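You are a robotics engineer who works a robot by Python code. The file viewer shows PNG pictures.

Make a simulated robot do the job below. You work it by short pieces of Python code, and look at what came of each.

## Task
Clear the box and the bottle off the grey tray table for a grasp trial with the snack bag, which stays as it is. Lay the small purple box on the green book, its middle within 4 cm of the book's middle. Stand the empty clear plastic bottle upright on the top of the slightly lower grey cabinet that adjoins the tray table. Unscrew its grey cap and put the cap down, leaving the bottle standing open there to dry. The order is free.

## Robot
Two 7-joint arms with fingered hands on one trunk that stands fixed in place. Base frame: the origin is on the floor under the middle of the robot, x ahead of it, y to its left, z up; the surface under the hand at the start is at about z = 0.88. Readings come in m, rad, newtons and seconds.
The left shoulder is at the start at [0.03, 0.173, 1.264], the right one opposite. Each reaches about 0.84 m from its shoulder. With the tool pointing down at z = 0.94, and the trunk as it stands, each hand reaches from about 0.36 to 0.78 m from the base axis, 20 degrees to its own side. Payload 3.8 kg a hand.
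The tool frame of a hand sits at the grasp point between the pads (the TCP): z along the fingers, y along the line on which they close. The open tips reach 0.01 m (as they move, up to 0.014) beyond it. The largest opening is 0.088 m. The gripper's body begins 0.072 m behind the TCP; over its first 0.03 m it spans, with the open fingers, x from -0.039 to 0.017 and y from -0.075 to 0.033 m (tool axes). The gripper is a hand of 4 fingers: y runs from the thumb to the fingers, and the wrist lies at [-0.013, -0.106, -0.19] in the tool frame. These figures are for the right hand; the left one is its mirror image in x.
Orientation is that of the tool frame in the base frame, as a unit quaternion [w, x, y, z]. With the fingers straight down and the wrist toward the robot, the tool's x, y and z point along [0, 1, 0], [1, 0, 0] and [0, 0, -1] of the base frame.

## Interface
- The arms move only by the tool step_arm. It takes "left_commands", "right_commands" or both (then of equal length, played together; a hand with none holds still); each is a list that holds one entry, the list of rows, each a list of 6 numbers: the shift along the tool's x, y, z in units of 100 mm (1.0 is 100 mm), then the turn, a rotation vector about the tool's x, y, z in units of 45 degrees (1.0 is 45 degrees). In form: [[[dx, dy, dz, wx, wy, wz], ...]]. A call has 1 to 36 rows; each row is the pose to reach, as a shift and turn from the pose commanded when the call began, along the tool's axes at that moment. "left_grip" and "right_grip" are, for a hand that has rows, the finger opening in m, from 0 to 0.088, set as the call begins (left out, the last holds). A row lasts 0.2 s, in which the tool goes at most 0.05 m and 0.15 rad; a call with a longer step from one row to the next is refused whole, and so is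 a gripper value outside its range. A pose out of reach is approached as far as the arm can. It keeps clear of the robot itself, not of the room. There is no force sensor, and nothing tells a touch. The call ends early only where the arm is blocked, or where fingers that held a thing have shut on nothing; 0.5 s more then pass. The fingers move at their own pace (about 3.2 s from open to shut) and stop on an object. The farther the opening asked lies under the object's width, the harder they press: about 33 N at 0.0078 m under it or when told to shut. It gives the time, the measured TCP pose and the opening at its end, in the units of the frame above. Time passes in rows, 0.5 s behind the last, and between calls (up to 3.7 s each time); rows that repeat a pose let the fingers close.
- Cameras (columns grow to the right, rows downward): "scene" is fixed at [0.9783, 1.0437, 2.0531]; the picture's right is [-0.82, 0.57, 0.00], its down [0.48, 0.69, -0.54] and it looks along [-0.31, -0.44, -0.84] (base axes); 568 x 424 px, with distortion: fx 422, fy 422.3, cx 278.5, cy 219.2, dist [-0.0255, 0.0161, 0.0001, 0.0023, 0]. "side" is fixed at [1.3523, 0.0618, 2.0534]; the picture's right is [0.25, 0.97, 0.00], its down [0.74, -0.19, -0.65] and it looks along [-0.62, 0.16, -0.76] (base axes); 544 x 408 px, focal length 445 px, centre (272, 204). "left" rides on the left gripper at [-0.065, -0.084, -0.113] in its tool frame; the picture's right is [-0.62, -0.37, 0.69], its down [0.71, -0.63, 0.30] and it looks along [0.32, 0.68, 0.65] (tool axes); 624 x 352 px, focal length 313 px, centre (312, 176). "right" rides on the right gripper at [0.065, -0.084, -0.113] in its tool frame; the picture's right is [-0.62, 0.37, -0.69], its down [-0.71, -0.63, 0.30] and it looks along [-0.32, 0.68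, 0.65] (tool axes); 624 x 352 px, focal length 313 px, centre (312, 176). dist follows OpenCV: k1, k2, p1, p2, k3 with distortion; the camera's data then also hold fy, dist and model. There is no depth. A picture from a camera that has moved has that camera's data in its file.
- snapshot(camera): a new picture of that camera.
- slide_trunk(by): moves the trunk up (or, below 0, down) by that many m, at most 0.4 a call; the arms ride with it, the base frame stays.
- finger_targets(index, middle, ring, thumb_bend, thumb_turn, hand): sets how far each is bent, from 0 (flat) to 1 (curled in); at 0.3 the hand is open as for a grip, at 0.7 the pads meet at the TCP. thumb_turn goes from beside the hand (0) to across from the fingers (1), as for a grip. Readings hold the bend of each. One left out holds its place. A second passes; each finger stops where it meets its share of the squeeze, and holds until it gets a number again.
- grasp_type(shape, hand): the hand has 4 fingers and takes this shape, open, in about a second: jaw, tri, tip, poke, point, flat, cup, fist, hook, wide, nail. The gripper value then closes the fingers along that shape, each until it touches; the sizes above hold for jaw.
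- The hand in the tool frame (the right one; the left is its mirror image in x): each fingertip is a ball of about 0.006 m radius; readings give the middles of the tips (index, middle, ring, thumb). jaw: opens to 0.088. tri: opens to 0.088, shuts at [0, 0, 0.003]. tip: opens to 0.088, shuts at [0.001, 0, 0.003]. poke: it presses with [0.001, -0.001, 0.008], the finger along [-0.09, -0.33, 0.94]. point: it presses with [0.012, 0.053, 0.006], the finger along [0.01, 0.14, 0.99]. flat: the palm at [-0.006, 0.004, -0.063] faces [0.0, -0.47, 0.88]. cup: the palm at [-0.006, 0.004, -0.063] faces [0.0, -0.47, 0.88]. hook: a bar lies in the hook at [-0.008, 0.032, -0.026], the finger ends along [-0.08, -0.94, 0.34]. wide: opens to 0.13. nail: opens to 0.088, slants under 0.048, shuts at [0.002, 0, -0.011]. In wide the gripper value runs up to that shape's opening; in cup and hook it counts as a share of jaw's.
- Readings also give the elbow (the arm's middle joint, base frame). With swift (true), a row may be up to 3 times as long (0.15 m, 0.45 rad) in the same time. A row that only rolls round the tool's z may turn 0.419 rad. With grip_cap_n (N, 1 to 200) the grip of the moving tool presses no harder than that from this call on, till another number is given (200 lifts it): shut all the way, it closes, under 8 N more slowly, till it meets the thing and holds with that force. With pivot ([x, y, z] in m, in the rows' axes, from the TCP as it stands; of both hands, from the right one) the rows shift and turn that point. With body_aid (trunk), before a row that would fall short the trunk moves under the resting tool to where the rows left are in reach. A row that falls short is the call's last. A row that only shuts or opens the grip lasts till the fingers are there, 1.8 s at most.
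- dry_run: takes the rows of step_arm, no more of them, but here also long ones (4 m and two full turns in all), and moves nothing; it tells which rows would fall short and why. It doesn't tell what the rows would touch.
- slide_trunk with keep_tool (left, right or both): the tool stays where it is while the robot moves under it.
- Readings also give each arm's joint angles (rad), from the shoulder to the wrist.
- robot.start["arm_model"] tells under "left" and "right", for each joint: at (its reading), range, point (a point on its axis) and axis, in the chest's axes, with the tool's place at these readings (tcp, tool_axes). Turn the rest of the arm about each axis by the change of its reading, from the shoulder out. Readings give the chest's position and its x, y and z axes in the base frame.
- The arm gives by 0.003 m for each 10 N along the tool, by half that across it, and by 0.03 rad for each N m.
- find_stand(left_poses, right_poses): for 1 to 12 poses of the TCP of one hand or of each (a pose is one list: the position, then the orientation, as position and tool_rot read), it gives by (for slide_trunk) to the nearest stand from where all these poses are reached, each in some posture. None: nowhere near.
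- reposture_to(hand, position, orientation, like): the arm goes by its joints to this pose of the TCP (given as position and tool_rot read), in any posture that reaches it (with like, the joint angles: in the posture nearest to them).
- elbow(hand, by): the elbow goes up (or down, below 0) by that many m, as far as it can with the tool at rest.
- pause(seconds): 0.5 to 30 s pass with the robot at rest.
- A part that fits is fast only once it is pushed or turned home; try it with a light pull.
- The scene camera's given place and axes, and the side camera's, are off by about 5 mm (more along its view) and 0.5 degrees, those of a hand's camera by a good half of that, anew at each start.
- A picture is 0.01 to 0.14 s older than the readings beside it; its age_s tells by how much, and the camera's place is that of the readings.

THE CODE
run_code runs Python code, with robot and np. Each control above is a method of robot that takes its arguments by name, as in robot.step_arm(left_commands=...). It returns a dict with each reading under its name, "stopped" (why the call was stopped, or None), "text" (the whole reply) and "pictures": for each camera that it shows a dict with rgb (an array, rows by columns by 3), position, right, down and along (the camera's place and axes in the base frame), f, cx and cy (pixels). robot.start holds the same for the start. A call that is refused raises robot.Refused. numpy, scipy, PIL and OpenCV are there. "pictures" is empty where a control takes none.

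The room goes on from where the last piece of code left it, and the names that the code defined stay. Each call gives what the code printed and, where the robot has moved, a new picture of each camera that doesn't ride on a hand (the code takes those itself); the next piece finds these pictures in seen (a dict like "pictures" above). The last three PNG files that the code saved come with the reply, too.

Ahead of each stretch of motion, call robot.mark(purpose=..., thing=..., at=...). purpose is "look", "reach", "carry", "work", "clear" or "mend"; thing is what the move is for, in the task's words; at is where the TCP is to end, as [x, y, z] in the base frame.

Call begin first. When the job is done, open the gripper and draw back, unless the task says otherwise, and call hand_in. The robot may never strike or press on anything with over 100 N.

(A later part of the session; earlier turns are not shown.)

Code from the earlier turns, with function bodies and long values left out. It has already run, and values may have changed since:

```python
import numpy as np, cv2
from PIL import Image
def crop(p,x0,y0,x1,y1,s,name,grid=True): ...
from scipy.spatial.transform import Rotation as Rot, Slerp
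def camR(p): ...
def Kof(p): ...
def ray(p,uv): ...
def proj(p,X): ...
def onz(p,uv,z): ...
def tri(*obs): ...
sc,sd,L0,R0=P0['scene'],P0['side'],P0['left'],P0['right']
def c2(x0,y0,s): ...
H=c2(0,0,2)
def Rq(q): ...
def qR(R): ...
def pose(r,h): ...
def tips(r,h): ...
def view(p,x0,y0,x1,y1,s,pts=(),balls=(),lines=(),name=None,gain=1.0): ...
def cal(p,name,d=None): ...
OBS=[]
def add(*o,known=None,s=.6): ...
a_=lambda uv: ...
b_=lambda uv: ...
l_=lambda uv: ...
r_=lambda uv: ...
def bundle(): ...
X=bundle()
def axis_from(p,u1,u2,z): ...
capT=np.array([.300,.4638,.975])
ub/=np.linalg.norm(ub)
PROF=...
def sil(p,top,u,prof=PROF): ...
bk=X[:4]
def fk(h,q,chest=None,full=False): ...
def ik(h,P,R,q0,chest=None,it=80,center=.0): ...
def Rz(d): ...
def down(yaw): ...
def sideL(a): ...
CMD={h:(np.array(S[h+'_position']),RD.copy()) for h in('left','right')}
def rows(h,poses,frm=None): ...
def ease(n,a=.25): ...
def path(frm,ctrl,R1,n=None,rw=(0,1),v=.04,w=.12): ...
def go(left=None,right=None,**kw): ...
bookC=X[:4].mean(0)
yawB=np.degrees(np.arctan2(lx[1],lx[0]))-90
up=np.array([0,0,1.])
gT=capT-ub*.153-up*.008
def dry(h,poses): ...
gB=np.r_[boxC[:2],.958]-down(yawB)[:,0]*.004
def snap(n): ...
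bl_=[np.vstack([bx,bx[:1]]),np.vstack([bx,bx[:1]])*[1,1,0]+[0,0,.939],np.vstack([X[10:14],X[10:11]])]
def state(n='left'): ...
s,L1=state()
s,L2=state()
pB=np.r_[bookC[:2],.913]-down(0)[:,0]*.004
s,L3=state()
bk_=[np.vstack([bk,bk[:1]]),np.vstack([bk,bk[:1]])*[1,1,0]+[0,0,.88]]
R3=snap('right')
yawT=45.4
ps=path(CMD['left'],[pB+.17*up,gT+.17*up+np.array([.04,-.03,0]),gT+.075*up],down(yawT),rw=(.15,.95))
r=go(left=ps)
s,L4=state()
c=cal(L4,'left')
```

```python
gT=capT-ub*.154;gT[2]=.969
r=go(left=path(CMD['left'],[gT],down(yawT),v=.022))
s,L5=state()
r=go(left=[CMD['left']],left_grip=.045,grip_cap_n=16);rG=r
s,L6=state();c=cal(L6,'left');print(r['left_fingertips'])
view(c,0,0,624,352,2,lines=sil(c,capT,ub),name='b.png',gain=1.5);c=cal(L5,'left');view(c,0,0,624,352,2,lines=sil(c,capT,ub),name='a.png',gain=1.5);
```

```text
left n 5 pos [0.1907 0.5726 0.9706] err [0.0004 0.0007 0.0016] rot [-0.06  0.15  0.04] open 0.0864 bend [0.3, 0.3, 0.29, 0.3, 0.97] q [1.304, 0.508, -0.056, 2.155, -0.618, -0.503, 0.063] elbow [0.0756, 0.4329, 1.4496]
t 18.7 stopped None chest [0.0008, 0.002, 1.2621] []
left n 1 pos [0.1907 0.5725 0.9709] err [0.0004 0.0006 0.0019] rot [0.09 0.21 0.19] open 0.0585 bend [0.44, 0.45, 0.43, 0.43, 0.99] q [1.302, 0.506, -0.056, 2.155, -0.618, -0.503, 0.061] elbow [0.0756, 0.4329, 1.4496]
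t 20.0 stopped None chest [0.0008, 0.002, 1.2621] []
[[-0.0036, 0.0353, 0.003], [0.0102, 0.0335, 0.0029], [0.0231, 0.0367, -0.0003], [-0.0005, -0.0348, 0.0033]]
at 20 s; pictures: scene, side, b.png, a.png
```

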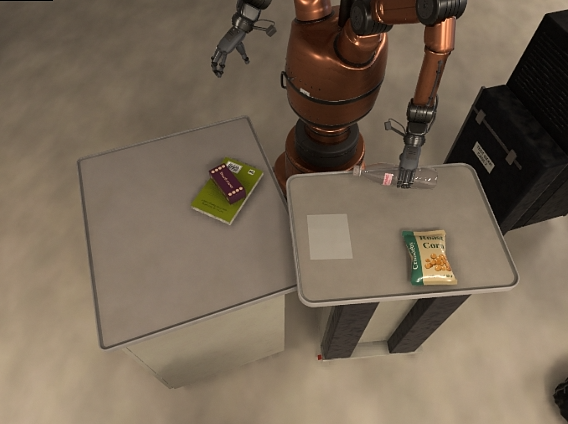

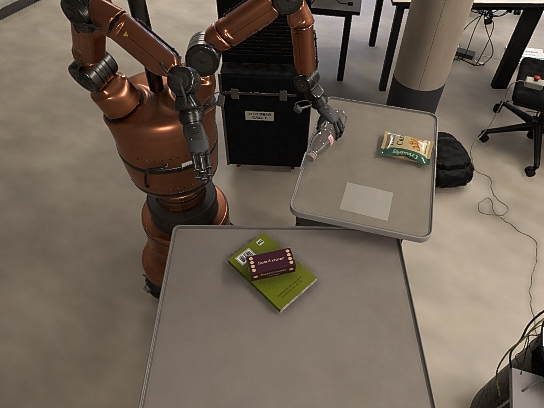

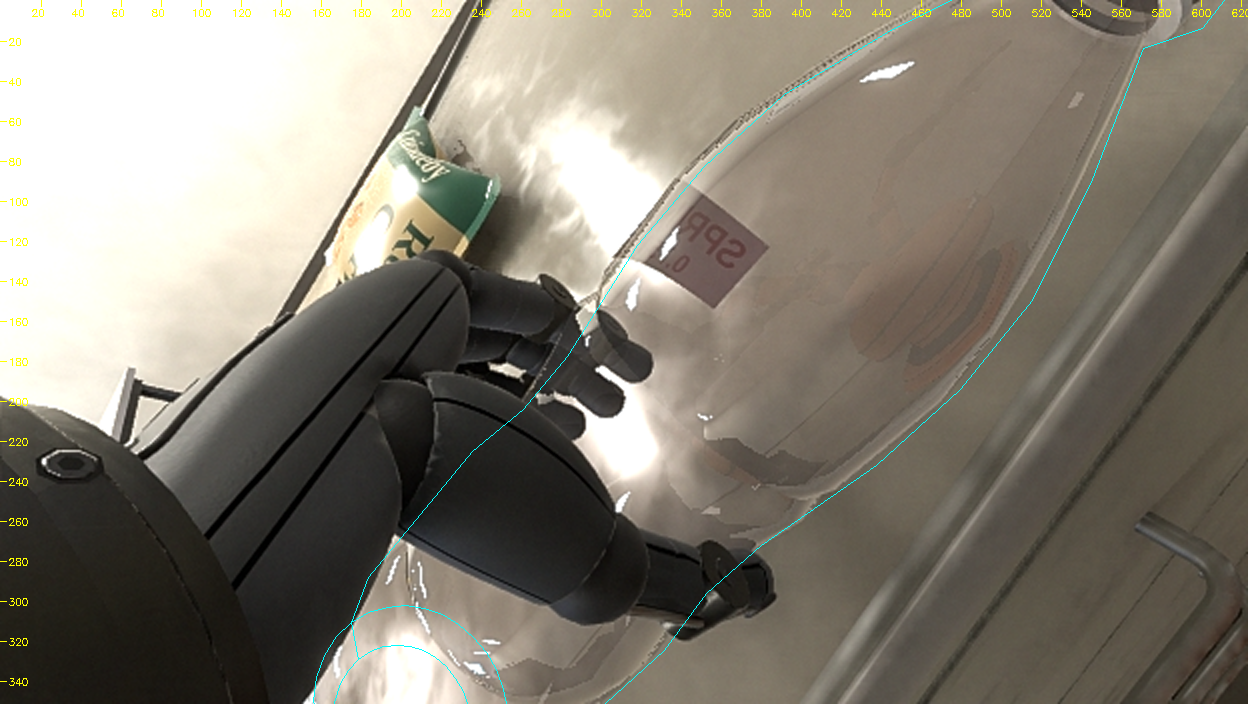

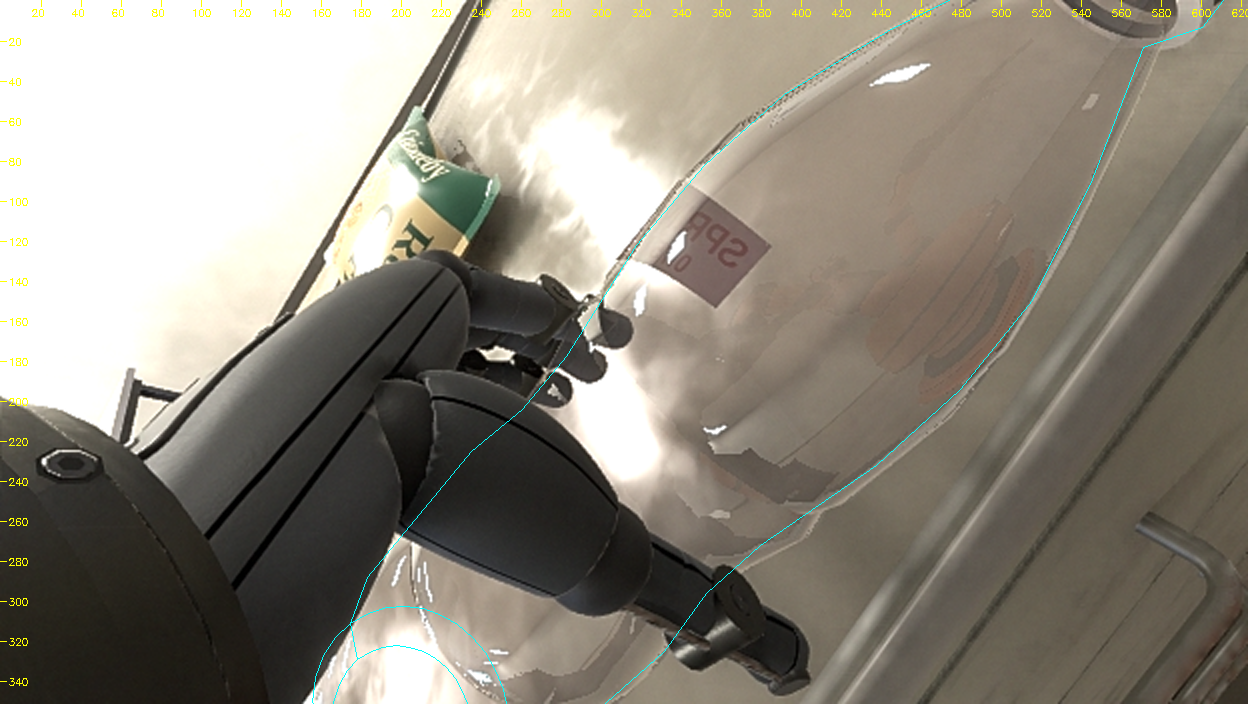

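```python
aL=-70
spot=np.array([.53,.03,.992])
psL=path(CMD['left'],[gT+.15*up,[.46,.36,1.13],spot+np.array([0,.02,.10]),spot+.03*up],sideL(aL),rw=(.08,.85))
dry('left',psL+[(spot,sideL(aL))])
cp=np.r_[spot[:2],1.137]
psR=path(CMD['right'],[[.52,.03,1.28],[.53,-.005,1.245]],down(-90),n=len(psL)-4)
dry('right',psR+[(cp,down(-90))])
for i,(p,R) in enumerate(psL): print(p,'bottom',p+R[:,0]*.112,'cap',p-R[:,0]*.152,'wrist',p+R@[.013,-.106,-.19],psR[min(i,len(psR)-1)][0])
a=view(L0,340,0,460,30,8,gain=1.3);b=view(R0,70,165,160,240,8);c=view(R0,0,165,70,225,8)
Image.fromarray(a).save('a.png');Image.fromarray(b).save('b.png')
```

```text
every row is in reach
every row is in reach
[0.1904 0.5719 0.9732] bottom [0.1106 0.6505 0.9732] cap [0.2986 0.4652 0.9732] wrist [0.1067 0.5056 1.1632] [0.5069 0.0986 1.2323]
[0.1908 0.5716 0.9855] bottom [0.111  0.6502 0.9855] cap [0.299  0.4649 0.9855] wrist [0.1071 0.5052 1.1755] [0.5073 0.0966 1.2337]
[0.1925 0.5702 1.005 ] bottom [0.1128 0.6488 1.005 ] cap [0.3008 0.4635 1.005 ] wrist [0.1089 0.5038 1.195 ] [0.5079 0.0934 1.2358]
[0.1975 0.5663 1.0303] bottom [0.1177 0.645  1.0303] cap [0.3057 0.4596 1.0303] wrist [0.1138 0.5    1.2203] [0.5088 0.0891 1.2385]
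[0.2078 0.5582 1.0583] bottom [0.1289 0.6375 1.0534] cap [0.3149 0.4505 1.0648] wrist [0.119  0.4998 1.2485] [0.5097 0.0842 1.2415]
[0.2253 0.5445 1.0842] bottom [0.1477 0.6244 1.0725] cap [0.3305 0.4359 1.1002] wrist [0.1292 0.4975 1.2742] [0.5108 0.0789 1.2446]
[0.2487 0.5261 1.1038] bottom [0.1732 0.6063 1.0835] cap [0.3511 0.4172 1.1314] wrist [0.1439 0.4933 1.2921] [0.5118 0.0735 1.2475]
[0.2751 0.5053 1.116 ] bottom [0.2024 0.5851 1.0861] cap [0.3737 0.397  1.1567] wrist [0.1607 0.4888 1.3008] [0.513  0.068  1.2501]
[0.3028 0.4835 1.1225] bottom [0.2337 0.5619 1.0821] cap [0.3965 0.3771 1.1772] wrist [0.1785 0.4848 1.3015] [0.5141 0.0624 1.2526]
[0.3309 0.4614 1.1247] bottom [0.2663 0.5373 1.0736] cap [0.4186 0.3584 1.194 ] wrist [0.1968 0.4813 1.2954] [0.5153 0.0567 1.2548]
[0.358  0.438  1.1255] bottom [0.2986 0.5101 1.0637] cap [0.4387 0.3402 1.2093] wrist [0.2148 0.4769 1.2851] [0.5165 0.0509 1.2566]
[0.3836 0.4129 1.1257] bottom [0.33   0.48   1.0537] cap [0.4562 0.3219 1.2234] wrist [0.232  0.4702 1.2715] [0.5178 0.045  1.2581]
[0.4072 0.3859 1.1254] bottom [0.3601 0.4468 1.044 ] cap [0.4711 0.3034 1.2358] wrist [0.2487 0.4607 1.255 ] [0.5191 0.039  1.2591]
[0.4287 0.3573 1.1243] bottom [0.3884 0.4109 1.0346] cap [0.4833 0.2845 1.2461] wrist [0.2647 0.4478 1.2358] [0.5205 0.0329 1.2597]
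[0.4477 0.327  1.1227] bottom [0.4144 0.3727 1.026 ] cap [0.493  0.265  1.2539] wrist [0.28   0.4314 1.2148] [0.5219 0.0269 1.2596]
[0.4642 0.2953 1.1203] bottom [0.4377 0.3326 1.0181] cap [0.5002 0.2447 1.2591] wrist [0.2943 0.4112 1.1924] [0.5233 0.0208 1.2589]
[0.478  0.2623 1.1174] bottom [0.458  0.2912 1.011 ] cap [0.5051 0.2232 1.2617] wrist [0.3074 0.3875 1.1696] [0.5247 0.015  1.2574]
[0.4891 0.2284 1.1138] bottom [0.4751 0.2491 1.0046] cap [0.508  0.2004 1.262 ] wrist [0.3189 0.3605 1.1472] [0.5261 0.0094 1.2552]
[0.4975 0.1939 1.1095] bottom [0.4888 0.2069 0.9986] cap [0.5093 0.1761 1.26  ] wrist [0.3287 0.3308 1.1258] [0.5274 0.0043 1.2525]
[0.5052 0.1593 1.1037] bottom [0.501  0.1658 0.992 ] cap [0.5109 0.1506 1.2554] wrist [0.3383 0.2995 1.105 ] [0.5285 0.0003 1.2497]
[0.5126 0.1254 1.0954] bottom [0.5119 0.1265 0.9834] cap [0.5135 0.124  1.2474] wrist [0.3476 0.2674 1.0847] [ 0.5293 -0.0027  1.2472]
[0.5192 0.0938 1.084 ] bottom [0.5192 0.0938 0.972 ] cap [0.5192 0.0938 1.236 ] wrist [0.3546 0.2361 1.071 ] [ 0.5298 -0.0044  1.2456]
[0.5245 0.0671 1.0695] bottom [0.5245 0.0671 0.9575] cap [0.5245 0.0671 1.2215] wrist [0.3599 0.2094 1.0565] [ 0.53  -0.005  1.245]
[0.528  0.0475 1.0528] bottom [0.528  0.0475 0.9408] cap [0.528  0.0475 1.2048] wrist [0.3634 0.1898 1.0398] [ 0.53  -0.005  1.245]
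[0.5296 0.0362 1.037 ] bottom [0.5296 0.0362 0.925 ] cap [0.5296 0.0362 1.189 ] wrist [0.365  0.1784 1.024 ] [ 0.53  -0.005  1.245]
[0.53   0.0312 1.0259] bottom [0.53   0.0312 0.9139] cap [0.53   0.0312 1.1779] wrist [0.3654 0.1735 1.0129] [ 0.53  -0.005  1.245]
[0.53  0.03  1.022] bottom [0.53 0.03 0.91] cap [0.53  0.03  1.174] wrist [0.3654 0.1723 1.009 ] [ 0.53  -0.005  1.245]
at 20 s; pictures: scene, side, a.png, b.png
```

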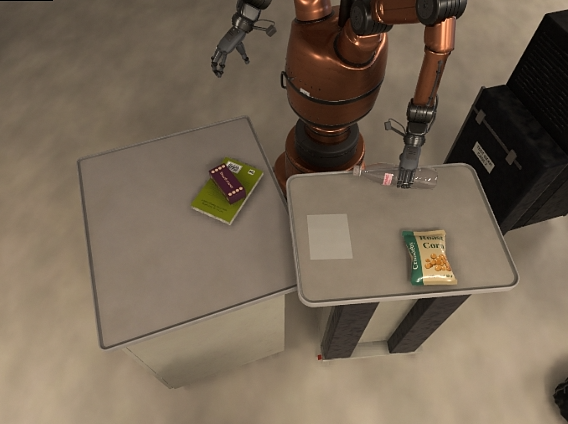

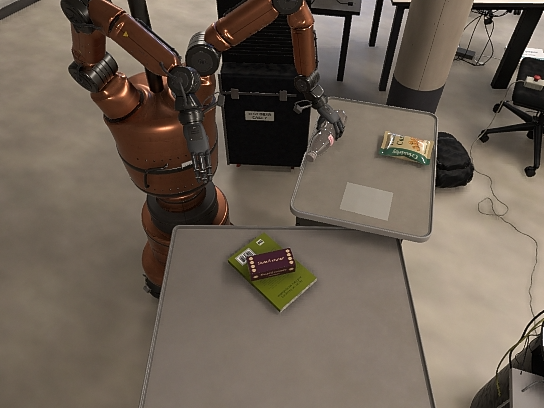

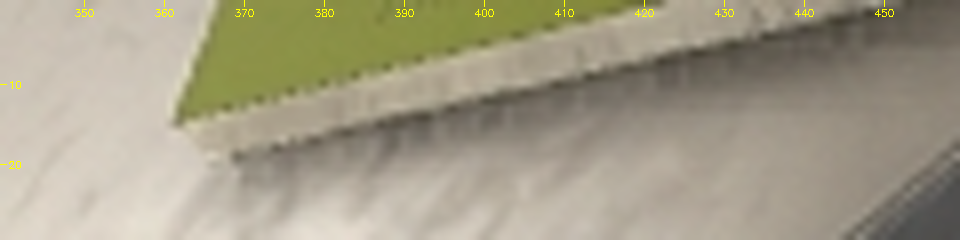

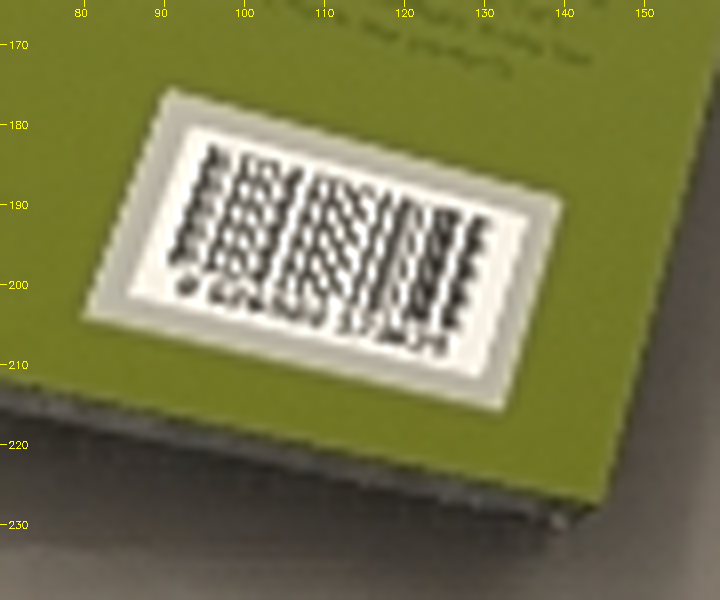

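```python
C=c2(70,165,8);A=c2(170,140,6);B=lambda X,Y:c2(215,220,6)(X-720,Y)
add(r_(C(168,88)),('left',L3,H(987,604)),b_(B(967,208)),a_(A(408,203)),s=.7)
add(r_(C(563,199)),('left',L3,H(1070,370)),b_(B(886,275)),a_(A(320,173)),s=.7)
add(r_(C(82,316)),('left',L3,H(1201,705)),b_(B(922,167)),a_(A(435,156)),s=.9)
def more(i,n,p,uv,s=1): OBS[i][1].append((n,p,np.array(uv,float),s))
more(3,'left',L3,H(617,242));more(13,'left',L1,H(939,162));more(13,'left',L2,H(869,53))
more(15,'left',L1,H(939,403));more(16,'left',L1,H(840,308));more(17,'left',L1,H(653,657));more(9,'left',L1,H(853,257))
X=bundle();print(X)
cL=cal(L0,'left')
for t in(.012,.014,.016,.018): print(t,proj(cL,X[2]-t*up)-proj(cL,X[2]),proj(cal(R0,'right'),X[0]-t*up)-proj(cal(R0,'right'),X[0]))
c=cal(L1,'left')
for z in(.936,.938,.94,.942): print(z,proj(c,np.r_[onz(c,H(1008,401),X[15][2])[:2],z]),H(1053,435))
```

```text
scene [-0.0018  0.0015 -0.005   0.012   0.0093 -0.0019]
side [ 0.0009 -0.0003  0.0035  0.001   0.0018  0.0009]
left [-0.0007  0.0002 -0.0055  0.0009 -0.0005  0.0019]
right [-0.0007 -0.0006  0.0068 -0.0045 -0.0042  0.0023]
rms 0.5918766094871605 3.9351017807628352
[[0.5872 0.1163 0.895 ]
 [0.5135 0.2505 0.8952]
 [0.7172 0.3635 0.8945]
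 [0.7901 0.2303 0.8949]
 [0.5478 0.2287 0.8963]
 [0.5902 0.1745 0.8954]
 [0.5044 0.5923 0.9798]
 [0.398  0.6757 0.9769]
 [0.4361 0.7228 0.9786]
 [0.544  0.6382 0.9799]
 [0.5156 0.5056 0.9374]
 [0.4099 0.5728 0.9392]
 [0.4945 0.7041 0.9369]
 [0.5993 0.6365 0.9367]
 [0.2933 0.4682 0.9754]
 [0.503  0.6068 0.9794]
 [0.5282 0.6387 0.9798]
 [0.414  0.6762 0.9785]
 [0.4394 0.7089 0.9783]
 [0.5921 0.207  0.8967]
 [0.6207 0.1568 0.895 ]
 [0.5599 0.189  0.8953]]
0.012 [3.1578 3.446 ] [-3.1106  1.7567]
0.014 [3.6773 4.0128] [-3.6179  2.0432]
0.016 [4.1948 4.5775] [-4.122   2.3279]
0.018 [4.7103 5.1401] [-4.6231  2.6109]
0.936 [525.9983 219.951 ] (526.0, 217.0)
0.938 [525.1258 219.1774] (526.0, 217.0)
0.94 [524.24   218.3918] (526.0, 217.0)
0.942 [523.3404 217.594 ] (526.0, 217.0)
at 20 s; pictures: none, as the robot has not moved
```

```python
psL=path(CMD['left'],[gT+.135*up,[.46,.36,1.115],spot+np.array([0,.02,.09]),spot+.03*up],sideL(aL),rw=(.08,.85))
psR=path(CMD['right'],[[.515,.06,1.285],[.53,.015,1.285]],down(-90),n=len(psL)-6)
robot.mark(purpose='carry',thing='clear plastic bottle',at=spot.tolist())
r=go(left=psL,right=psR)
def bottle_guess(r):
    pg,Rg=pose(rG,'left');p,R=pose(r,'left');M=R@Rg.T
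    return p+M@(capT-pg),M@ub
def shots():
    return {n:cal(snap(n),n) for n in('scene','side','left','right')}
def show(Q,top,u,prof=PROF,ov=True):
    ims=[]
    for n in('scene','side'):
        c=Q[n];uv=proj(c,top-u*.13).astype(int)
        ims.append(view(c,uv[0]-45,max(0,uv[1]-55),uv[0]+45,max(0,uv[1]-55)+110,7,lines=sil(c,top,u,prof) if ov else(),gain=1.4))
    Image.fromarray(np.hstack(ims)).save('a.png')
    view(Q['left'],0,0,624,352,2,lines=sil(Q['left'],top,u,prof) if ov else(),name='b.png',gain=1.3)
    view(Q['right'],0,0,624,352,2,lines=sil(Q['right'],top,u,prof) if ov else(),name='c.png')
Q1=shots();top,u=bottle_guess(r);print(top,u);show(Q1,top,u);r1=r
```

```text
left n 27 pos [0.5292 0.0315 1.0235] err [-0.0008  0.0015  0.0015] rot [0.4  0.01 0.1 ] open 0.0557 bend [0.45, 0.46, 0.44, 0.45, 0.99] q [0.84, 1.461, 0.623, 1.906, -1.035, -0.88, 0.81] elbow [0.2617, 0.3888, 1.1924]
right n 27 pos [0.531  0.0161 1.2834] err [ 0.001   0.0011 -0.0016] rot [-0.11 -0.    0.11] open 0.0877 bend [0.3, 0.3, 0.3, 0.3, 0.97] q [-0.744, 1.103, -0.384, 0.684, -0.538, 1.878, 2.005] elbow [0.2612, -0.029, 1.4415]
t 25.9 stopped None chest [0.0009, 0.0019, 1.2617] []
[0.5265 0.0344 1.1777] [-0.004  -0.0047  1.    ]
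at 26 s; pictures: scene, side, a.png, b.png, c.png
```

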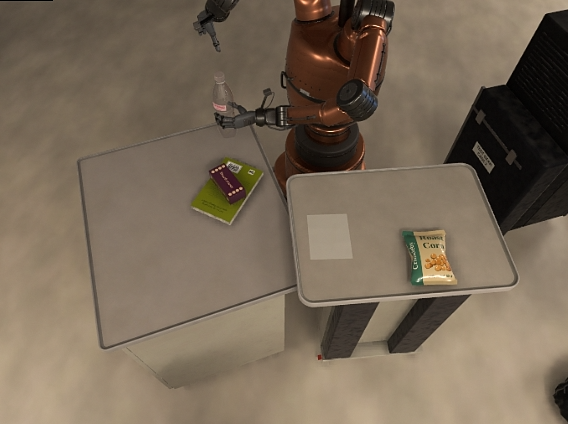

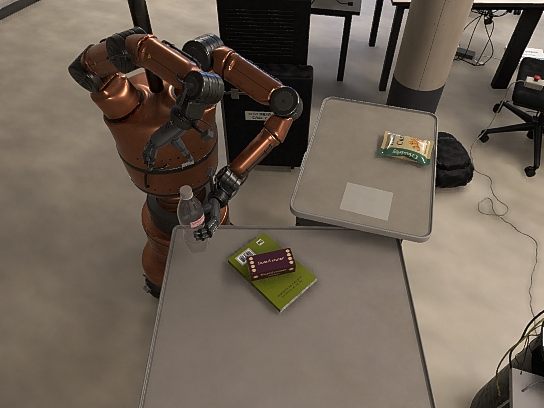

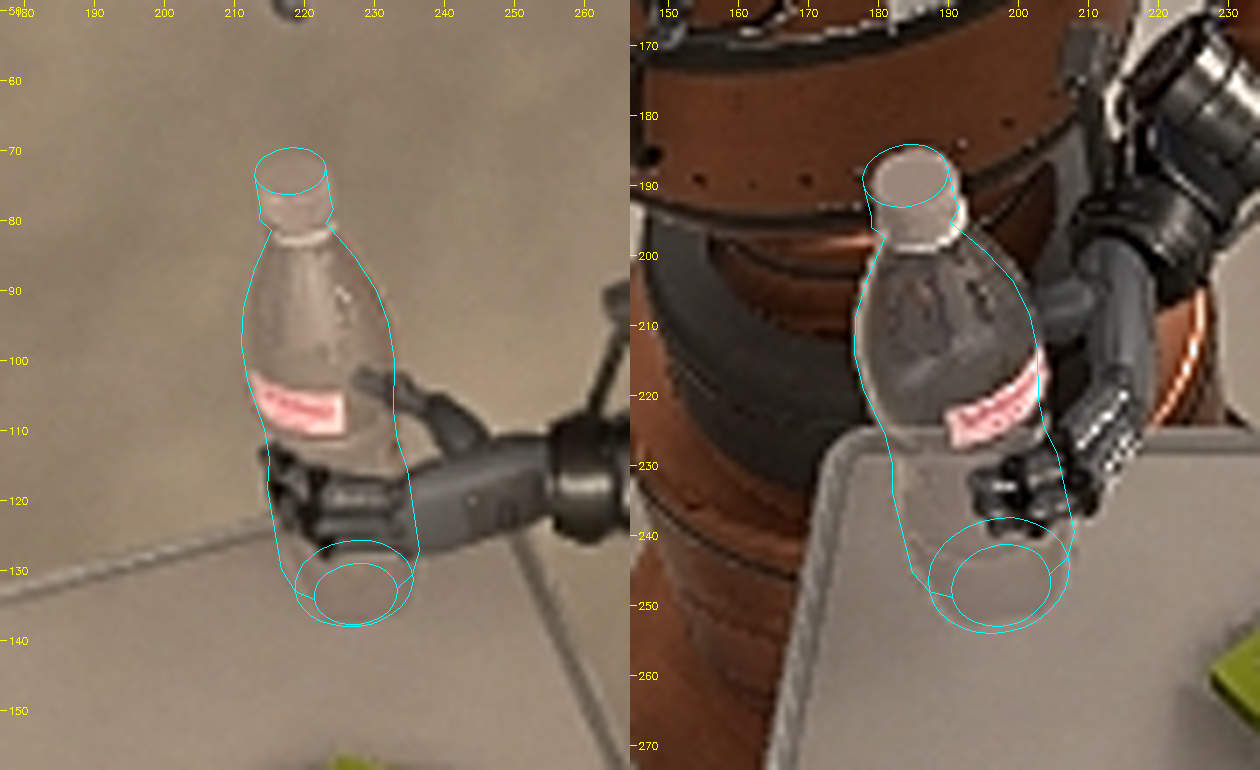

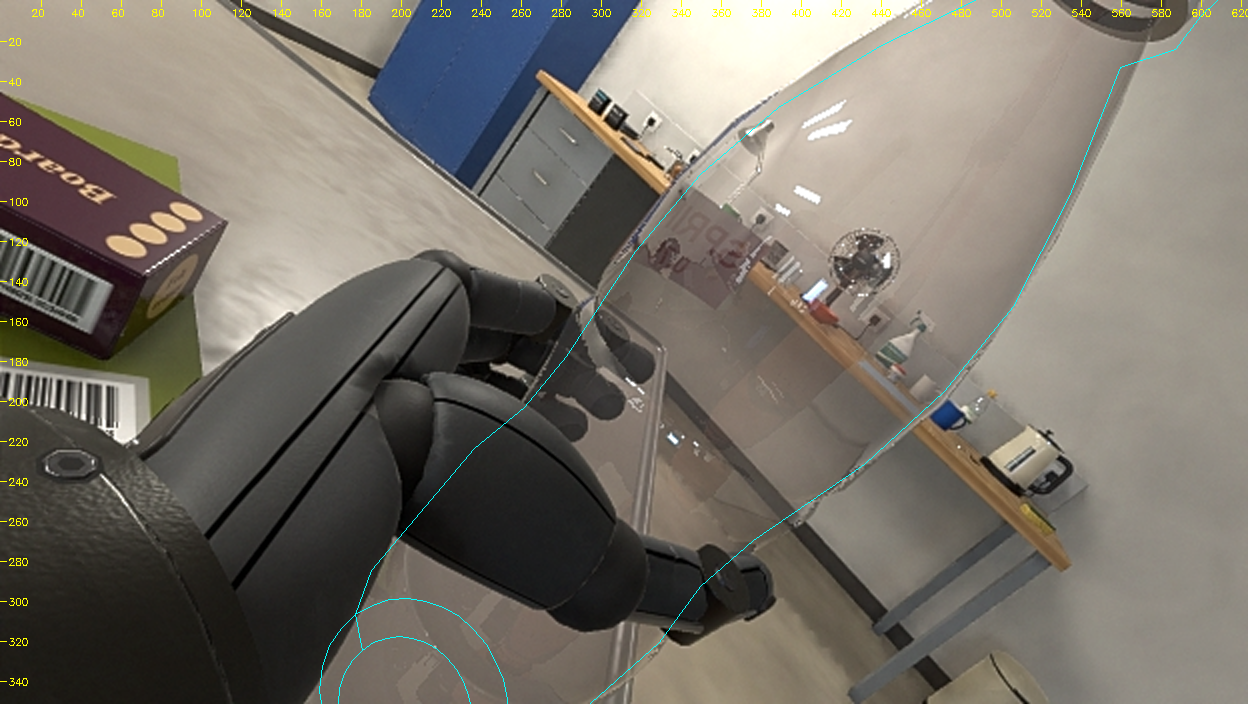

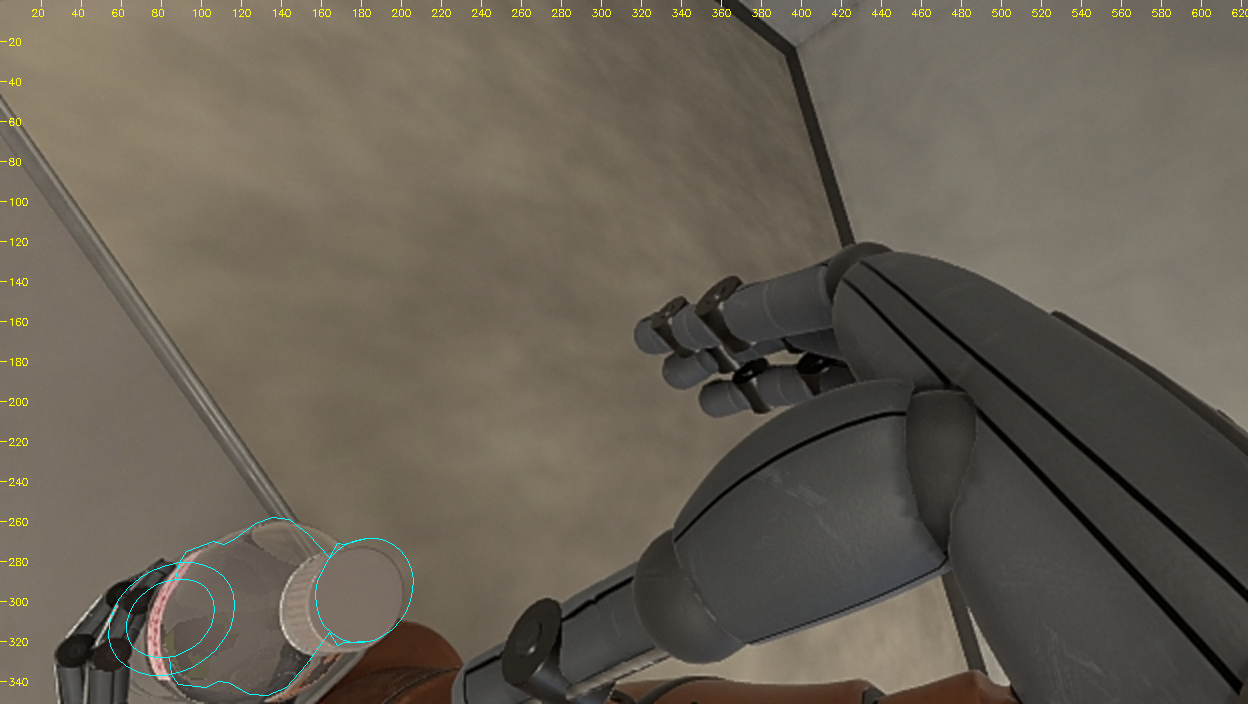

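```python
def avg(n,k=6):
    ps=[snap(n) for _ in range(k)];p=dict(ps[-1]);p['rgb']=np.mean([q['rgb'] for q in ps],0);return cal(p,n)
As,Ad=avg('scene'),avg('side')
def dif(a,b,g=5): q=dict(a);d=a['rgb']-b['rgb'].astype(float);q['rgb']=np.clip(128+g*(d-np.median(d,axis=(0,1))),0,255);return q
PROF=[(.003,.0155),(.018,.016),(.024,.017),(.029,.0126),(.052,.0235),(.073,.032),(.094,.0355),(.117,.036),(.149,.032),(.168,.032),(.188,.0355),(.245,.036),(.256,.033),(.262,.026)]
a=view(dif(As,sc),345,150,445,200,10,lines=sil(As,capT,ub,PROF));b=view(dif(As,sc),345,150,445,200,10)
Image.fromarray(np.vstack([a,b])).save('a.png')
ims=[]
for c,o in((As,sc),(Ad,sd)):
    uv=proj(c,top-u*.24).astype(int)
    ims.append(np.vstack([view(dif(c,o),uv[0]-25,uv[1]-20,uv[0]+25,uv[1]+25,10,lines=l) for l in(sil(c,top,u,PROF),())]))
Image.fromarray(np.hstack(ims)).save('b.png')
c=cal(L4,'left');Image.fromarray(np.hstack([view(c,250,260,400,352,4,lines=l,gain=1.5) for l in(sil(c,capT,ub,PROF),())])).save('c.png')
print(tri((As,(218.2,73.6)),(Ad,(184.7,188.8)),(Q1['right'],H(357,595))))
```

```text
(array([0.5272, 0.0369, 1.1765]), [array([-0. ,  0.1]), array([ 0.1, -0. ]), array([ 0.8, -0.4])])
at 26 s; pictures: a.png, b.png, c.png
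```

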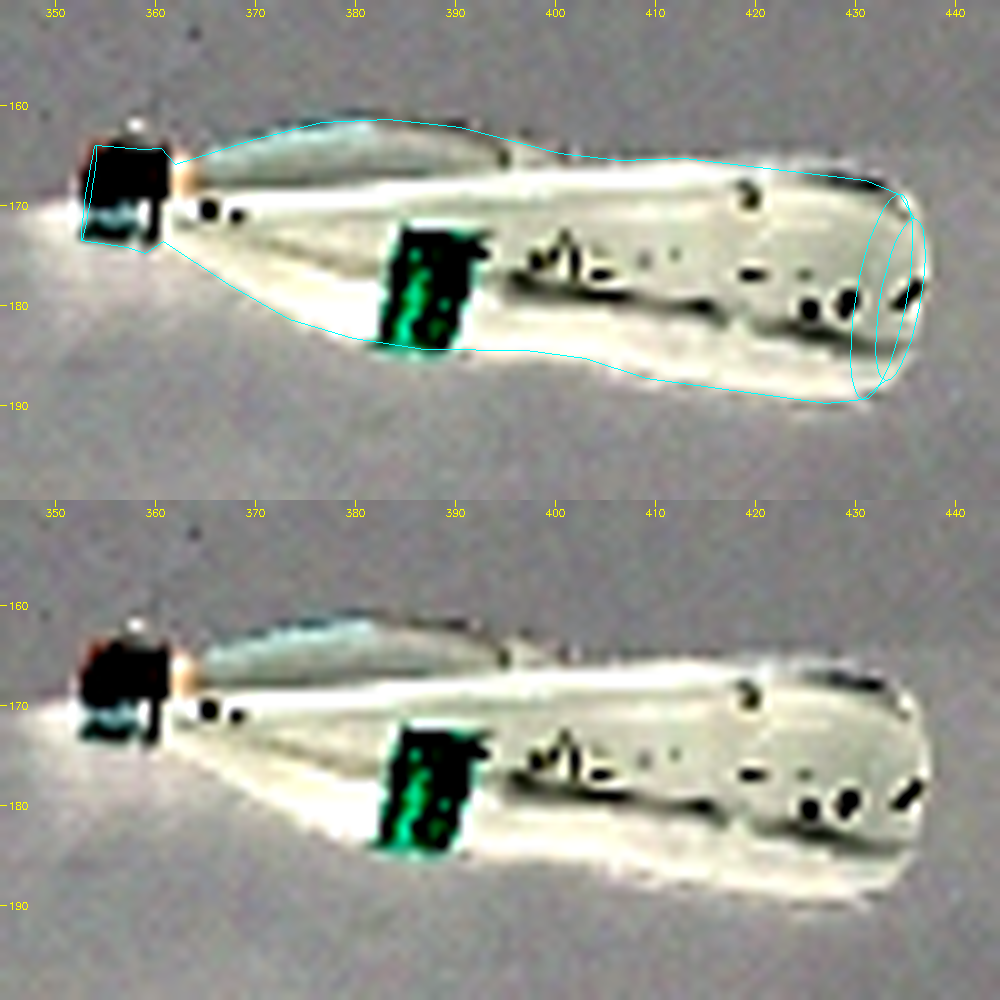

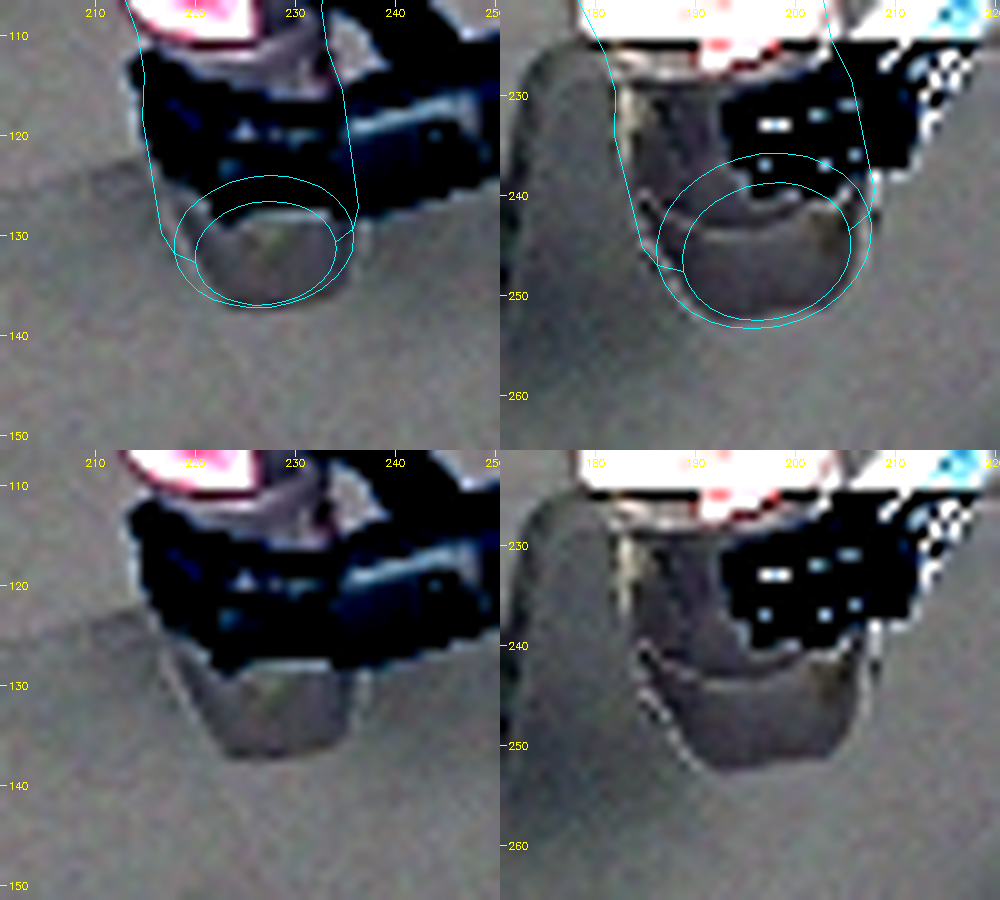

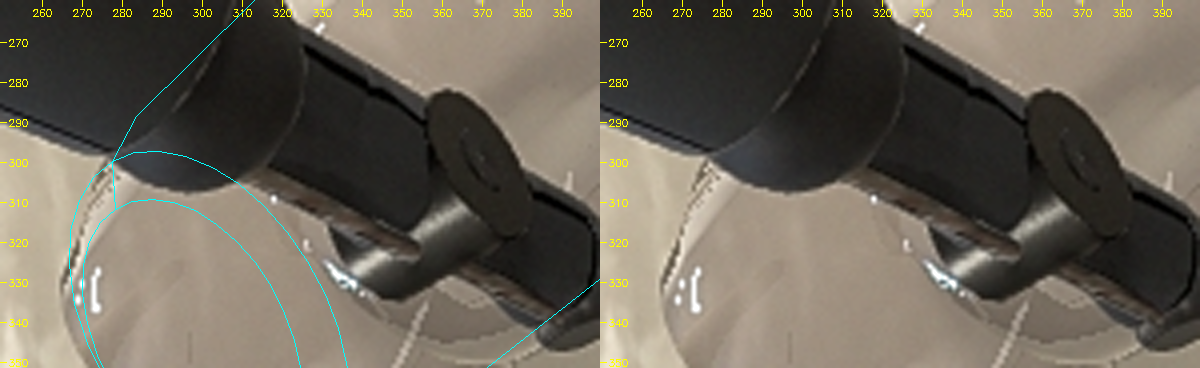

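```python
spot[2]=.9885
robot.mark(purpose='carry',thing='clear plastic bottle',at=spot.tolist())
r=go(left=path(CMD['left'],[spot],sideL(aL),n=7),right=path(CMD['right'],[[.528,.035,1.19]],down(-90),n=7))
r2=r;print(r1['left_fingertips'],r['left_fingertips'])
PROF=[(.001,.0155),(.018,.016),(.024,.017),(.029,.0126),(.052,.0235),(.073,.032),(.094,.0355),(.117,.036),(.149,.032),(.168,.032),(.188,.0355),(.245,.036),(.256,.033),(.264,.026)]
Q2=shots();top,u=bottle_guess(r);print(top,u);show(Q2,top,u,PROF)
def blend(a,b,name,box=(0,0,624,352),s=2):
    g=lambda p:cv2.cvtColor(p['rgb'].astype(np.uint8),cv2.COLOR_RGB2GRAY)
    q=dict(a);q['rgb']=np.dstack([g(a),g(b),g(b)]);view(q,*box,s,name=name,gain=1.3)
blend(Q1['left'],Q2['left'],'b.png')
```

```text
left n 7 pos [0.5297 0.0313 0.9904] err [-0.0003  0.0013  0.0019] rot [0.39 0.13 0.22] open 0.0557 bend [0.45, 0.46, 0.44, 0.45, 0.99] q [0.838, 1.538, 0.586, 1.81, -1.117, -0.885, 0.86] elbow [0.2616, 0.3804, 1.1694]
right n 7 pos [0.5284 0.0364 1.1934] err [0.0004 0.0014 0.0034] rot [-0.11 -0.    0.11] open 0.0877 bend [0.3, 0.3, 0.3, 0.3, 0.97] q [-0.757, 1.162, -0.37, 0.89, -0.494, 1.672, 2.168] elbow [0.2618, -0.0163, 1.4267]
t 28.3 stopped None chest [0.0009, 0.0019, 1.2617] []
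[[-0.0047, 0.0334, 0.0027], [0.0101, 0.0333, 0.0037], [0.0236, 0.035, -0.0006], [0.0003, -0.0344, 0.003]] [[-0.0047, 0.0334, 0.0027], [0.0101, 0.0333, 0.0037], [0.0236, 0.035, -0.0006], [0.0003, -0.0344, 0.003]]
[0.5273 0.0342 1.1446] [-0.0021 -0.0044  1.    ]
at 28 s; pictures: scene, side, a.png, c.png, b.png
```

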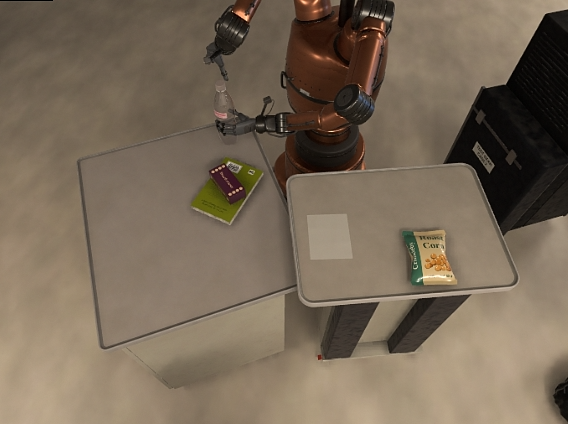

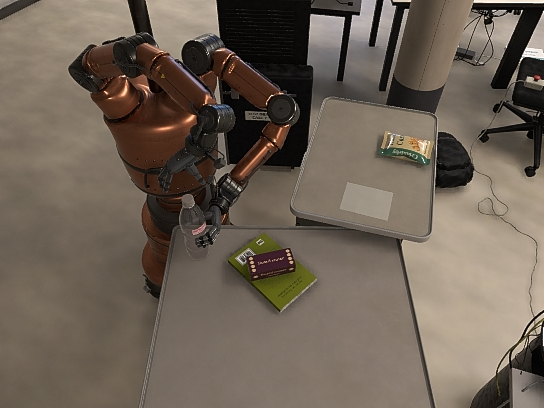

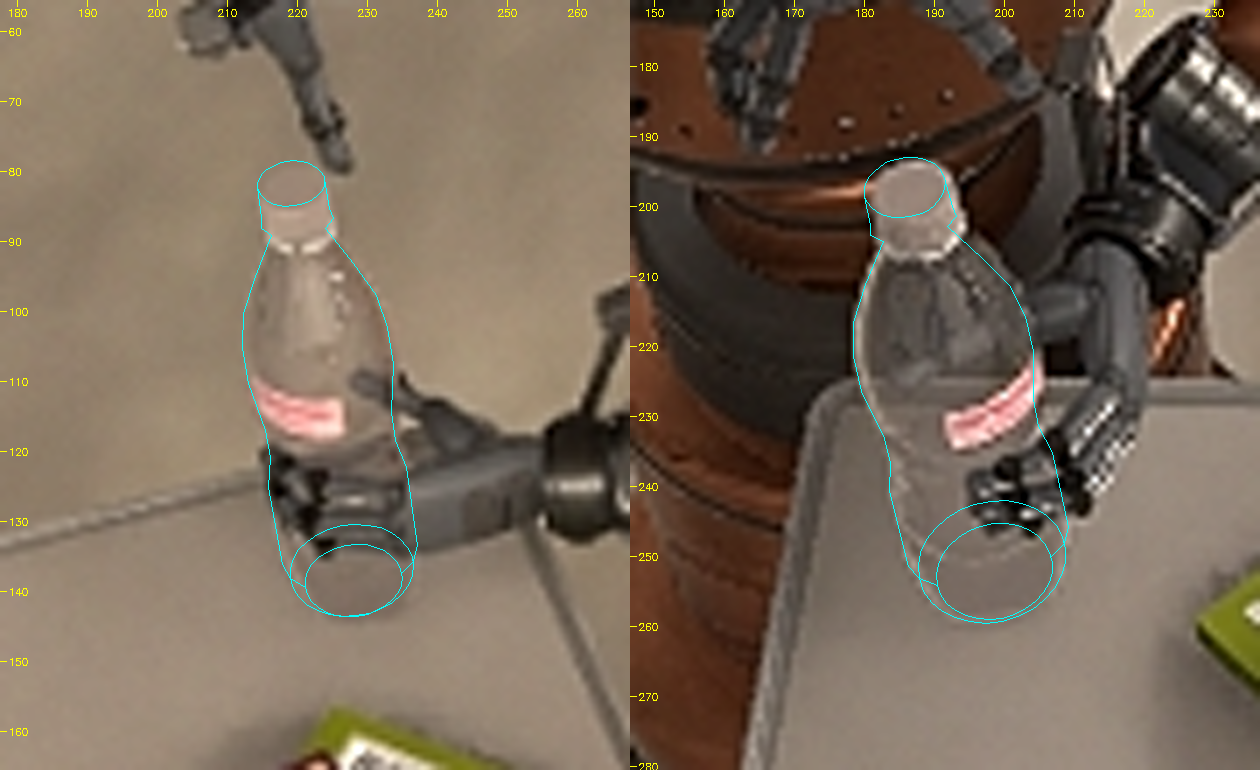

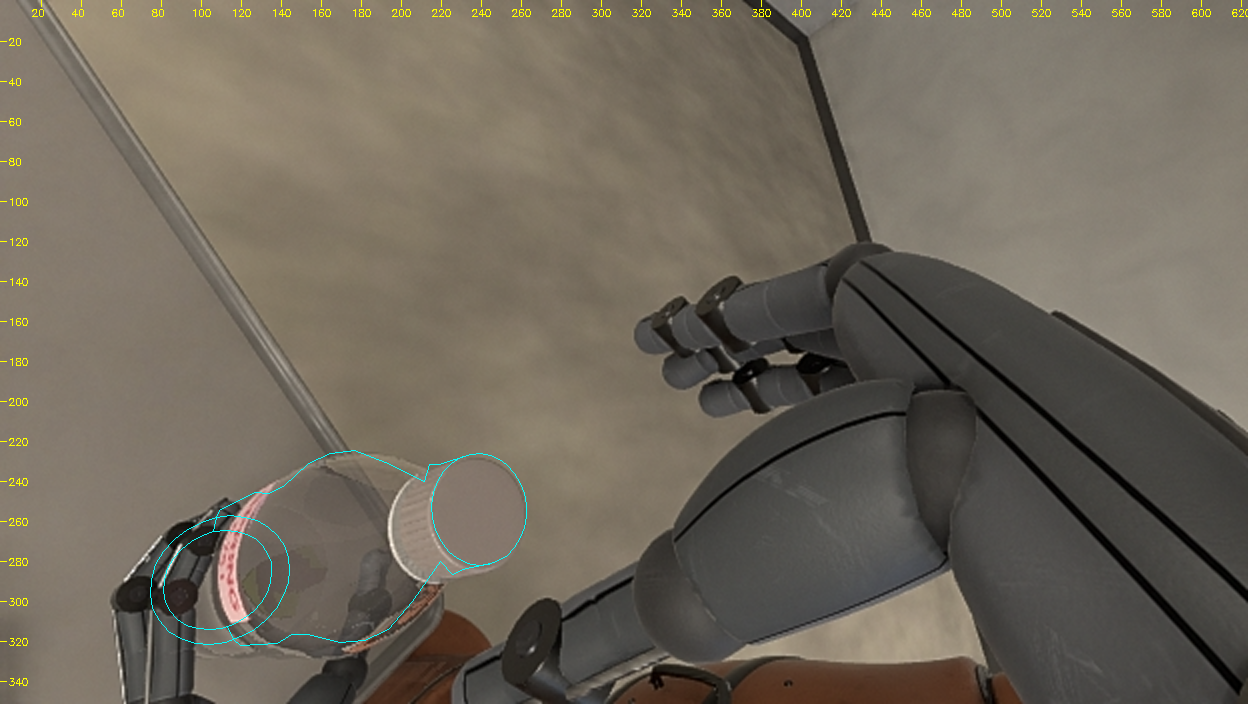

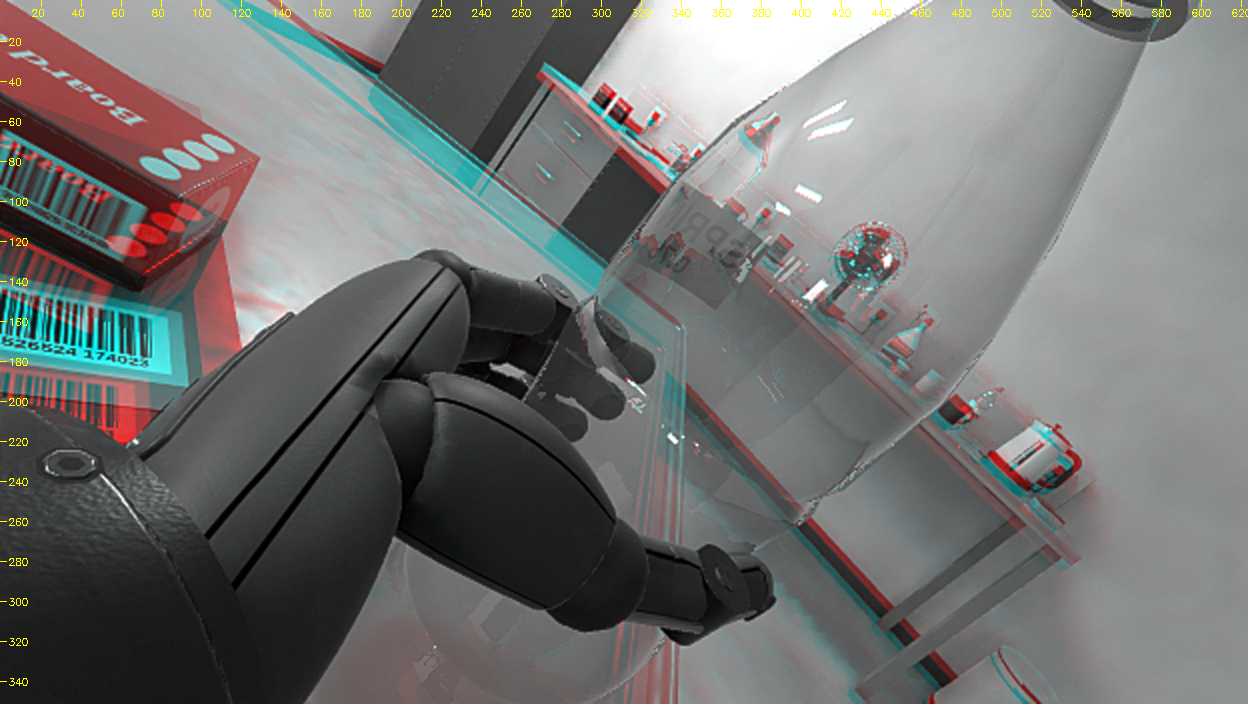

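```python
spot[2]=.9855
robot.mark(purpose='carry',thing='clear plastic bottle',at=spot.tolist())
r=go(left=path(CMD['left'],[spot],sideL(aL),n=2));r3=r;print(r['left_fingertips'])
Q3=shots();blend(Q2['left'],Q3['left'],'b.png');blend(Q2['right'],Q3['right'],'c.png',(40,200,290,352),5)
print(Q2['left']['position'],Q3['left']['position'],Q2['right']['position'],Q3['right']['position'])
```

```text
left n 2 pos [0.5302 0.0298 0.9875] err [ 0.0002 -0.0002  0.002 ] rot [ 0.31 -0.12  0.33] open 0.0553 bend [0.45, 0.46, 0.44, 0.45, 0.99] q [0.836, 1.543, 0.585, 1.801, -1.122, -0.887, 0.862] elbow [0.2588, 0.3783, 1.1679]
t 29.1 stopped None chest [0.0006, 0.0019, 1.2618] []
[[-0.0047, 0.0334, 0.0027], [0.0087, 0.0333, 0.0028], [0.0236, 0.035, -0.0006], [0.0003, -0.0344, 0.003]]
[0.4073 0.1116 1.0595] [0.4073 0.1096 1.0543] [0.5911 0.1147 1.3009] [0.5909 0.115  1.3008]
at 29 s; pictures: scene, side, b.png, c.png
```

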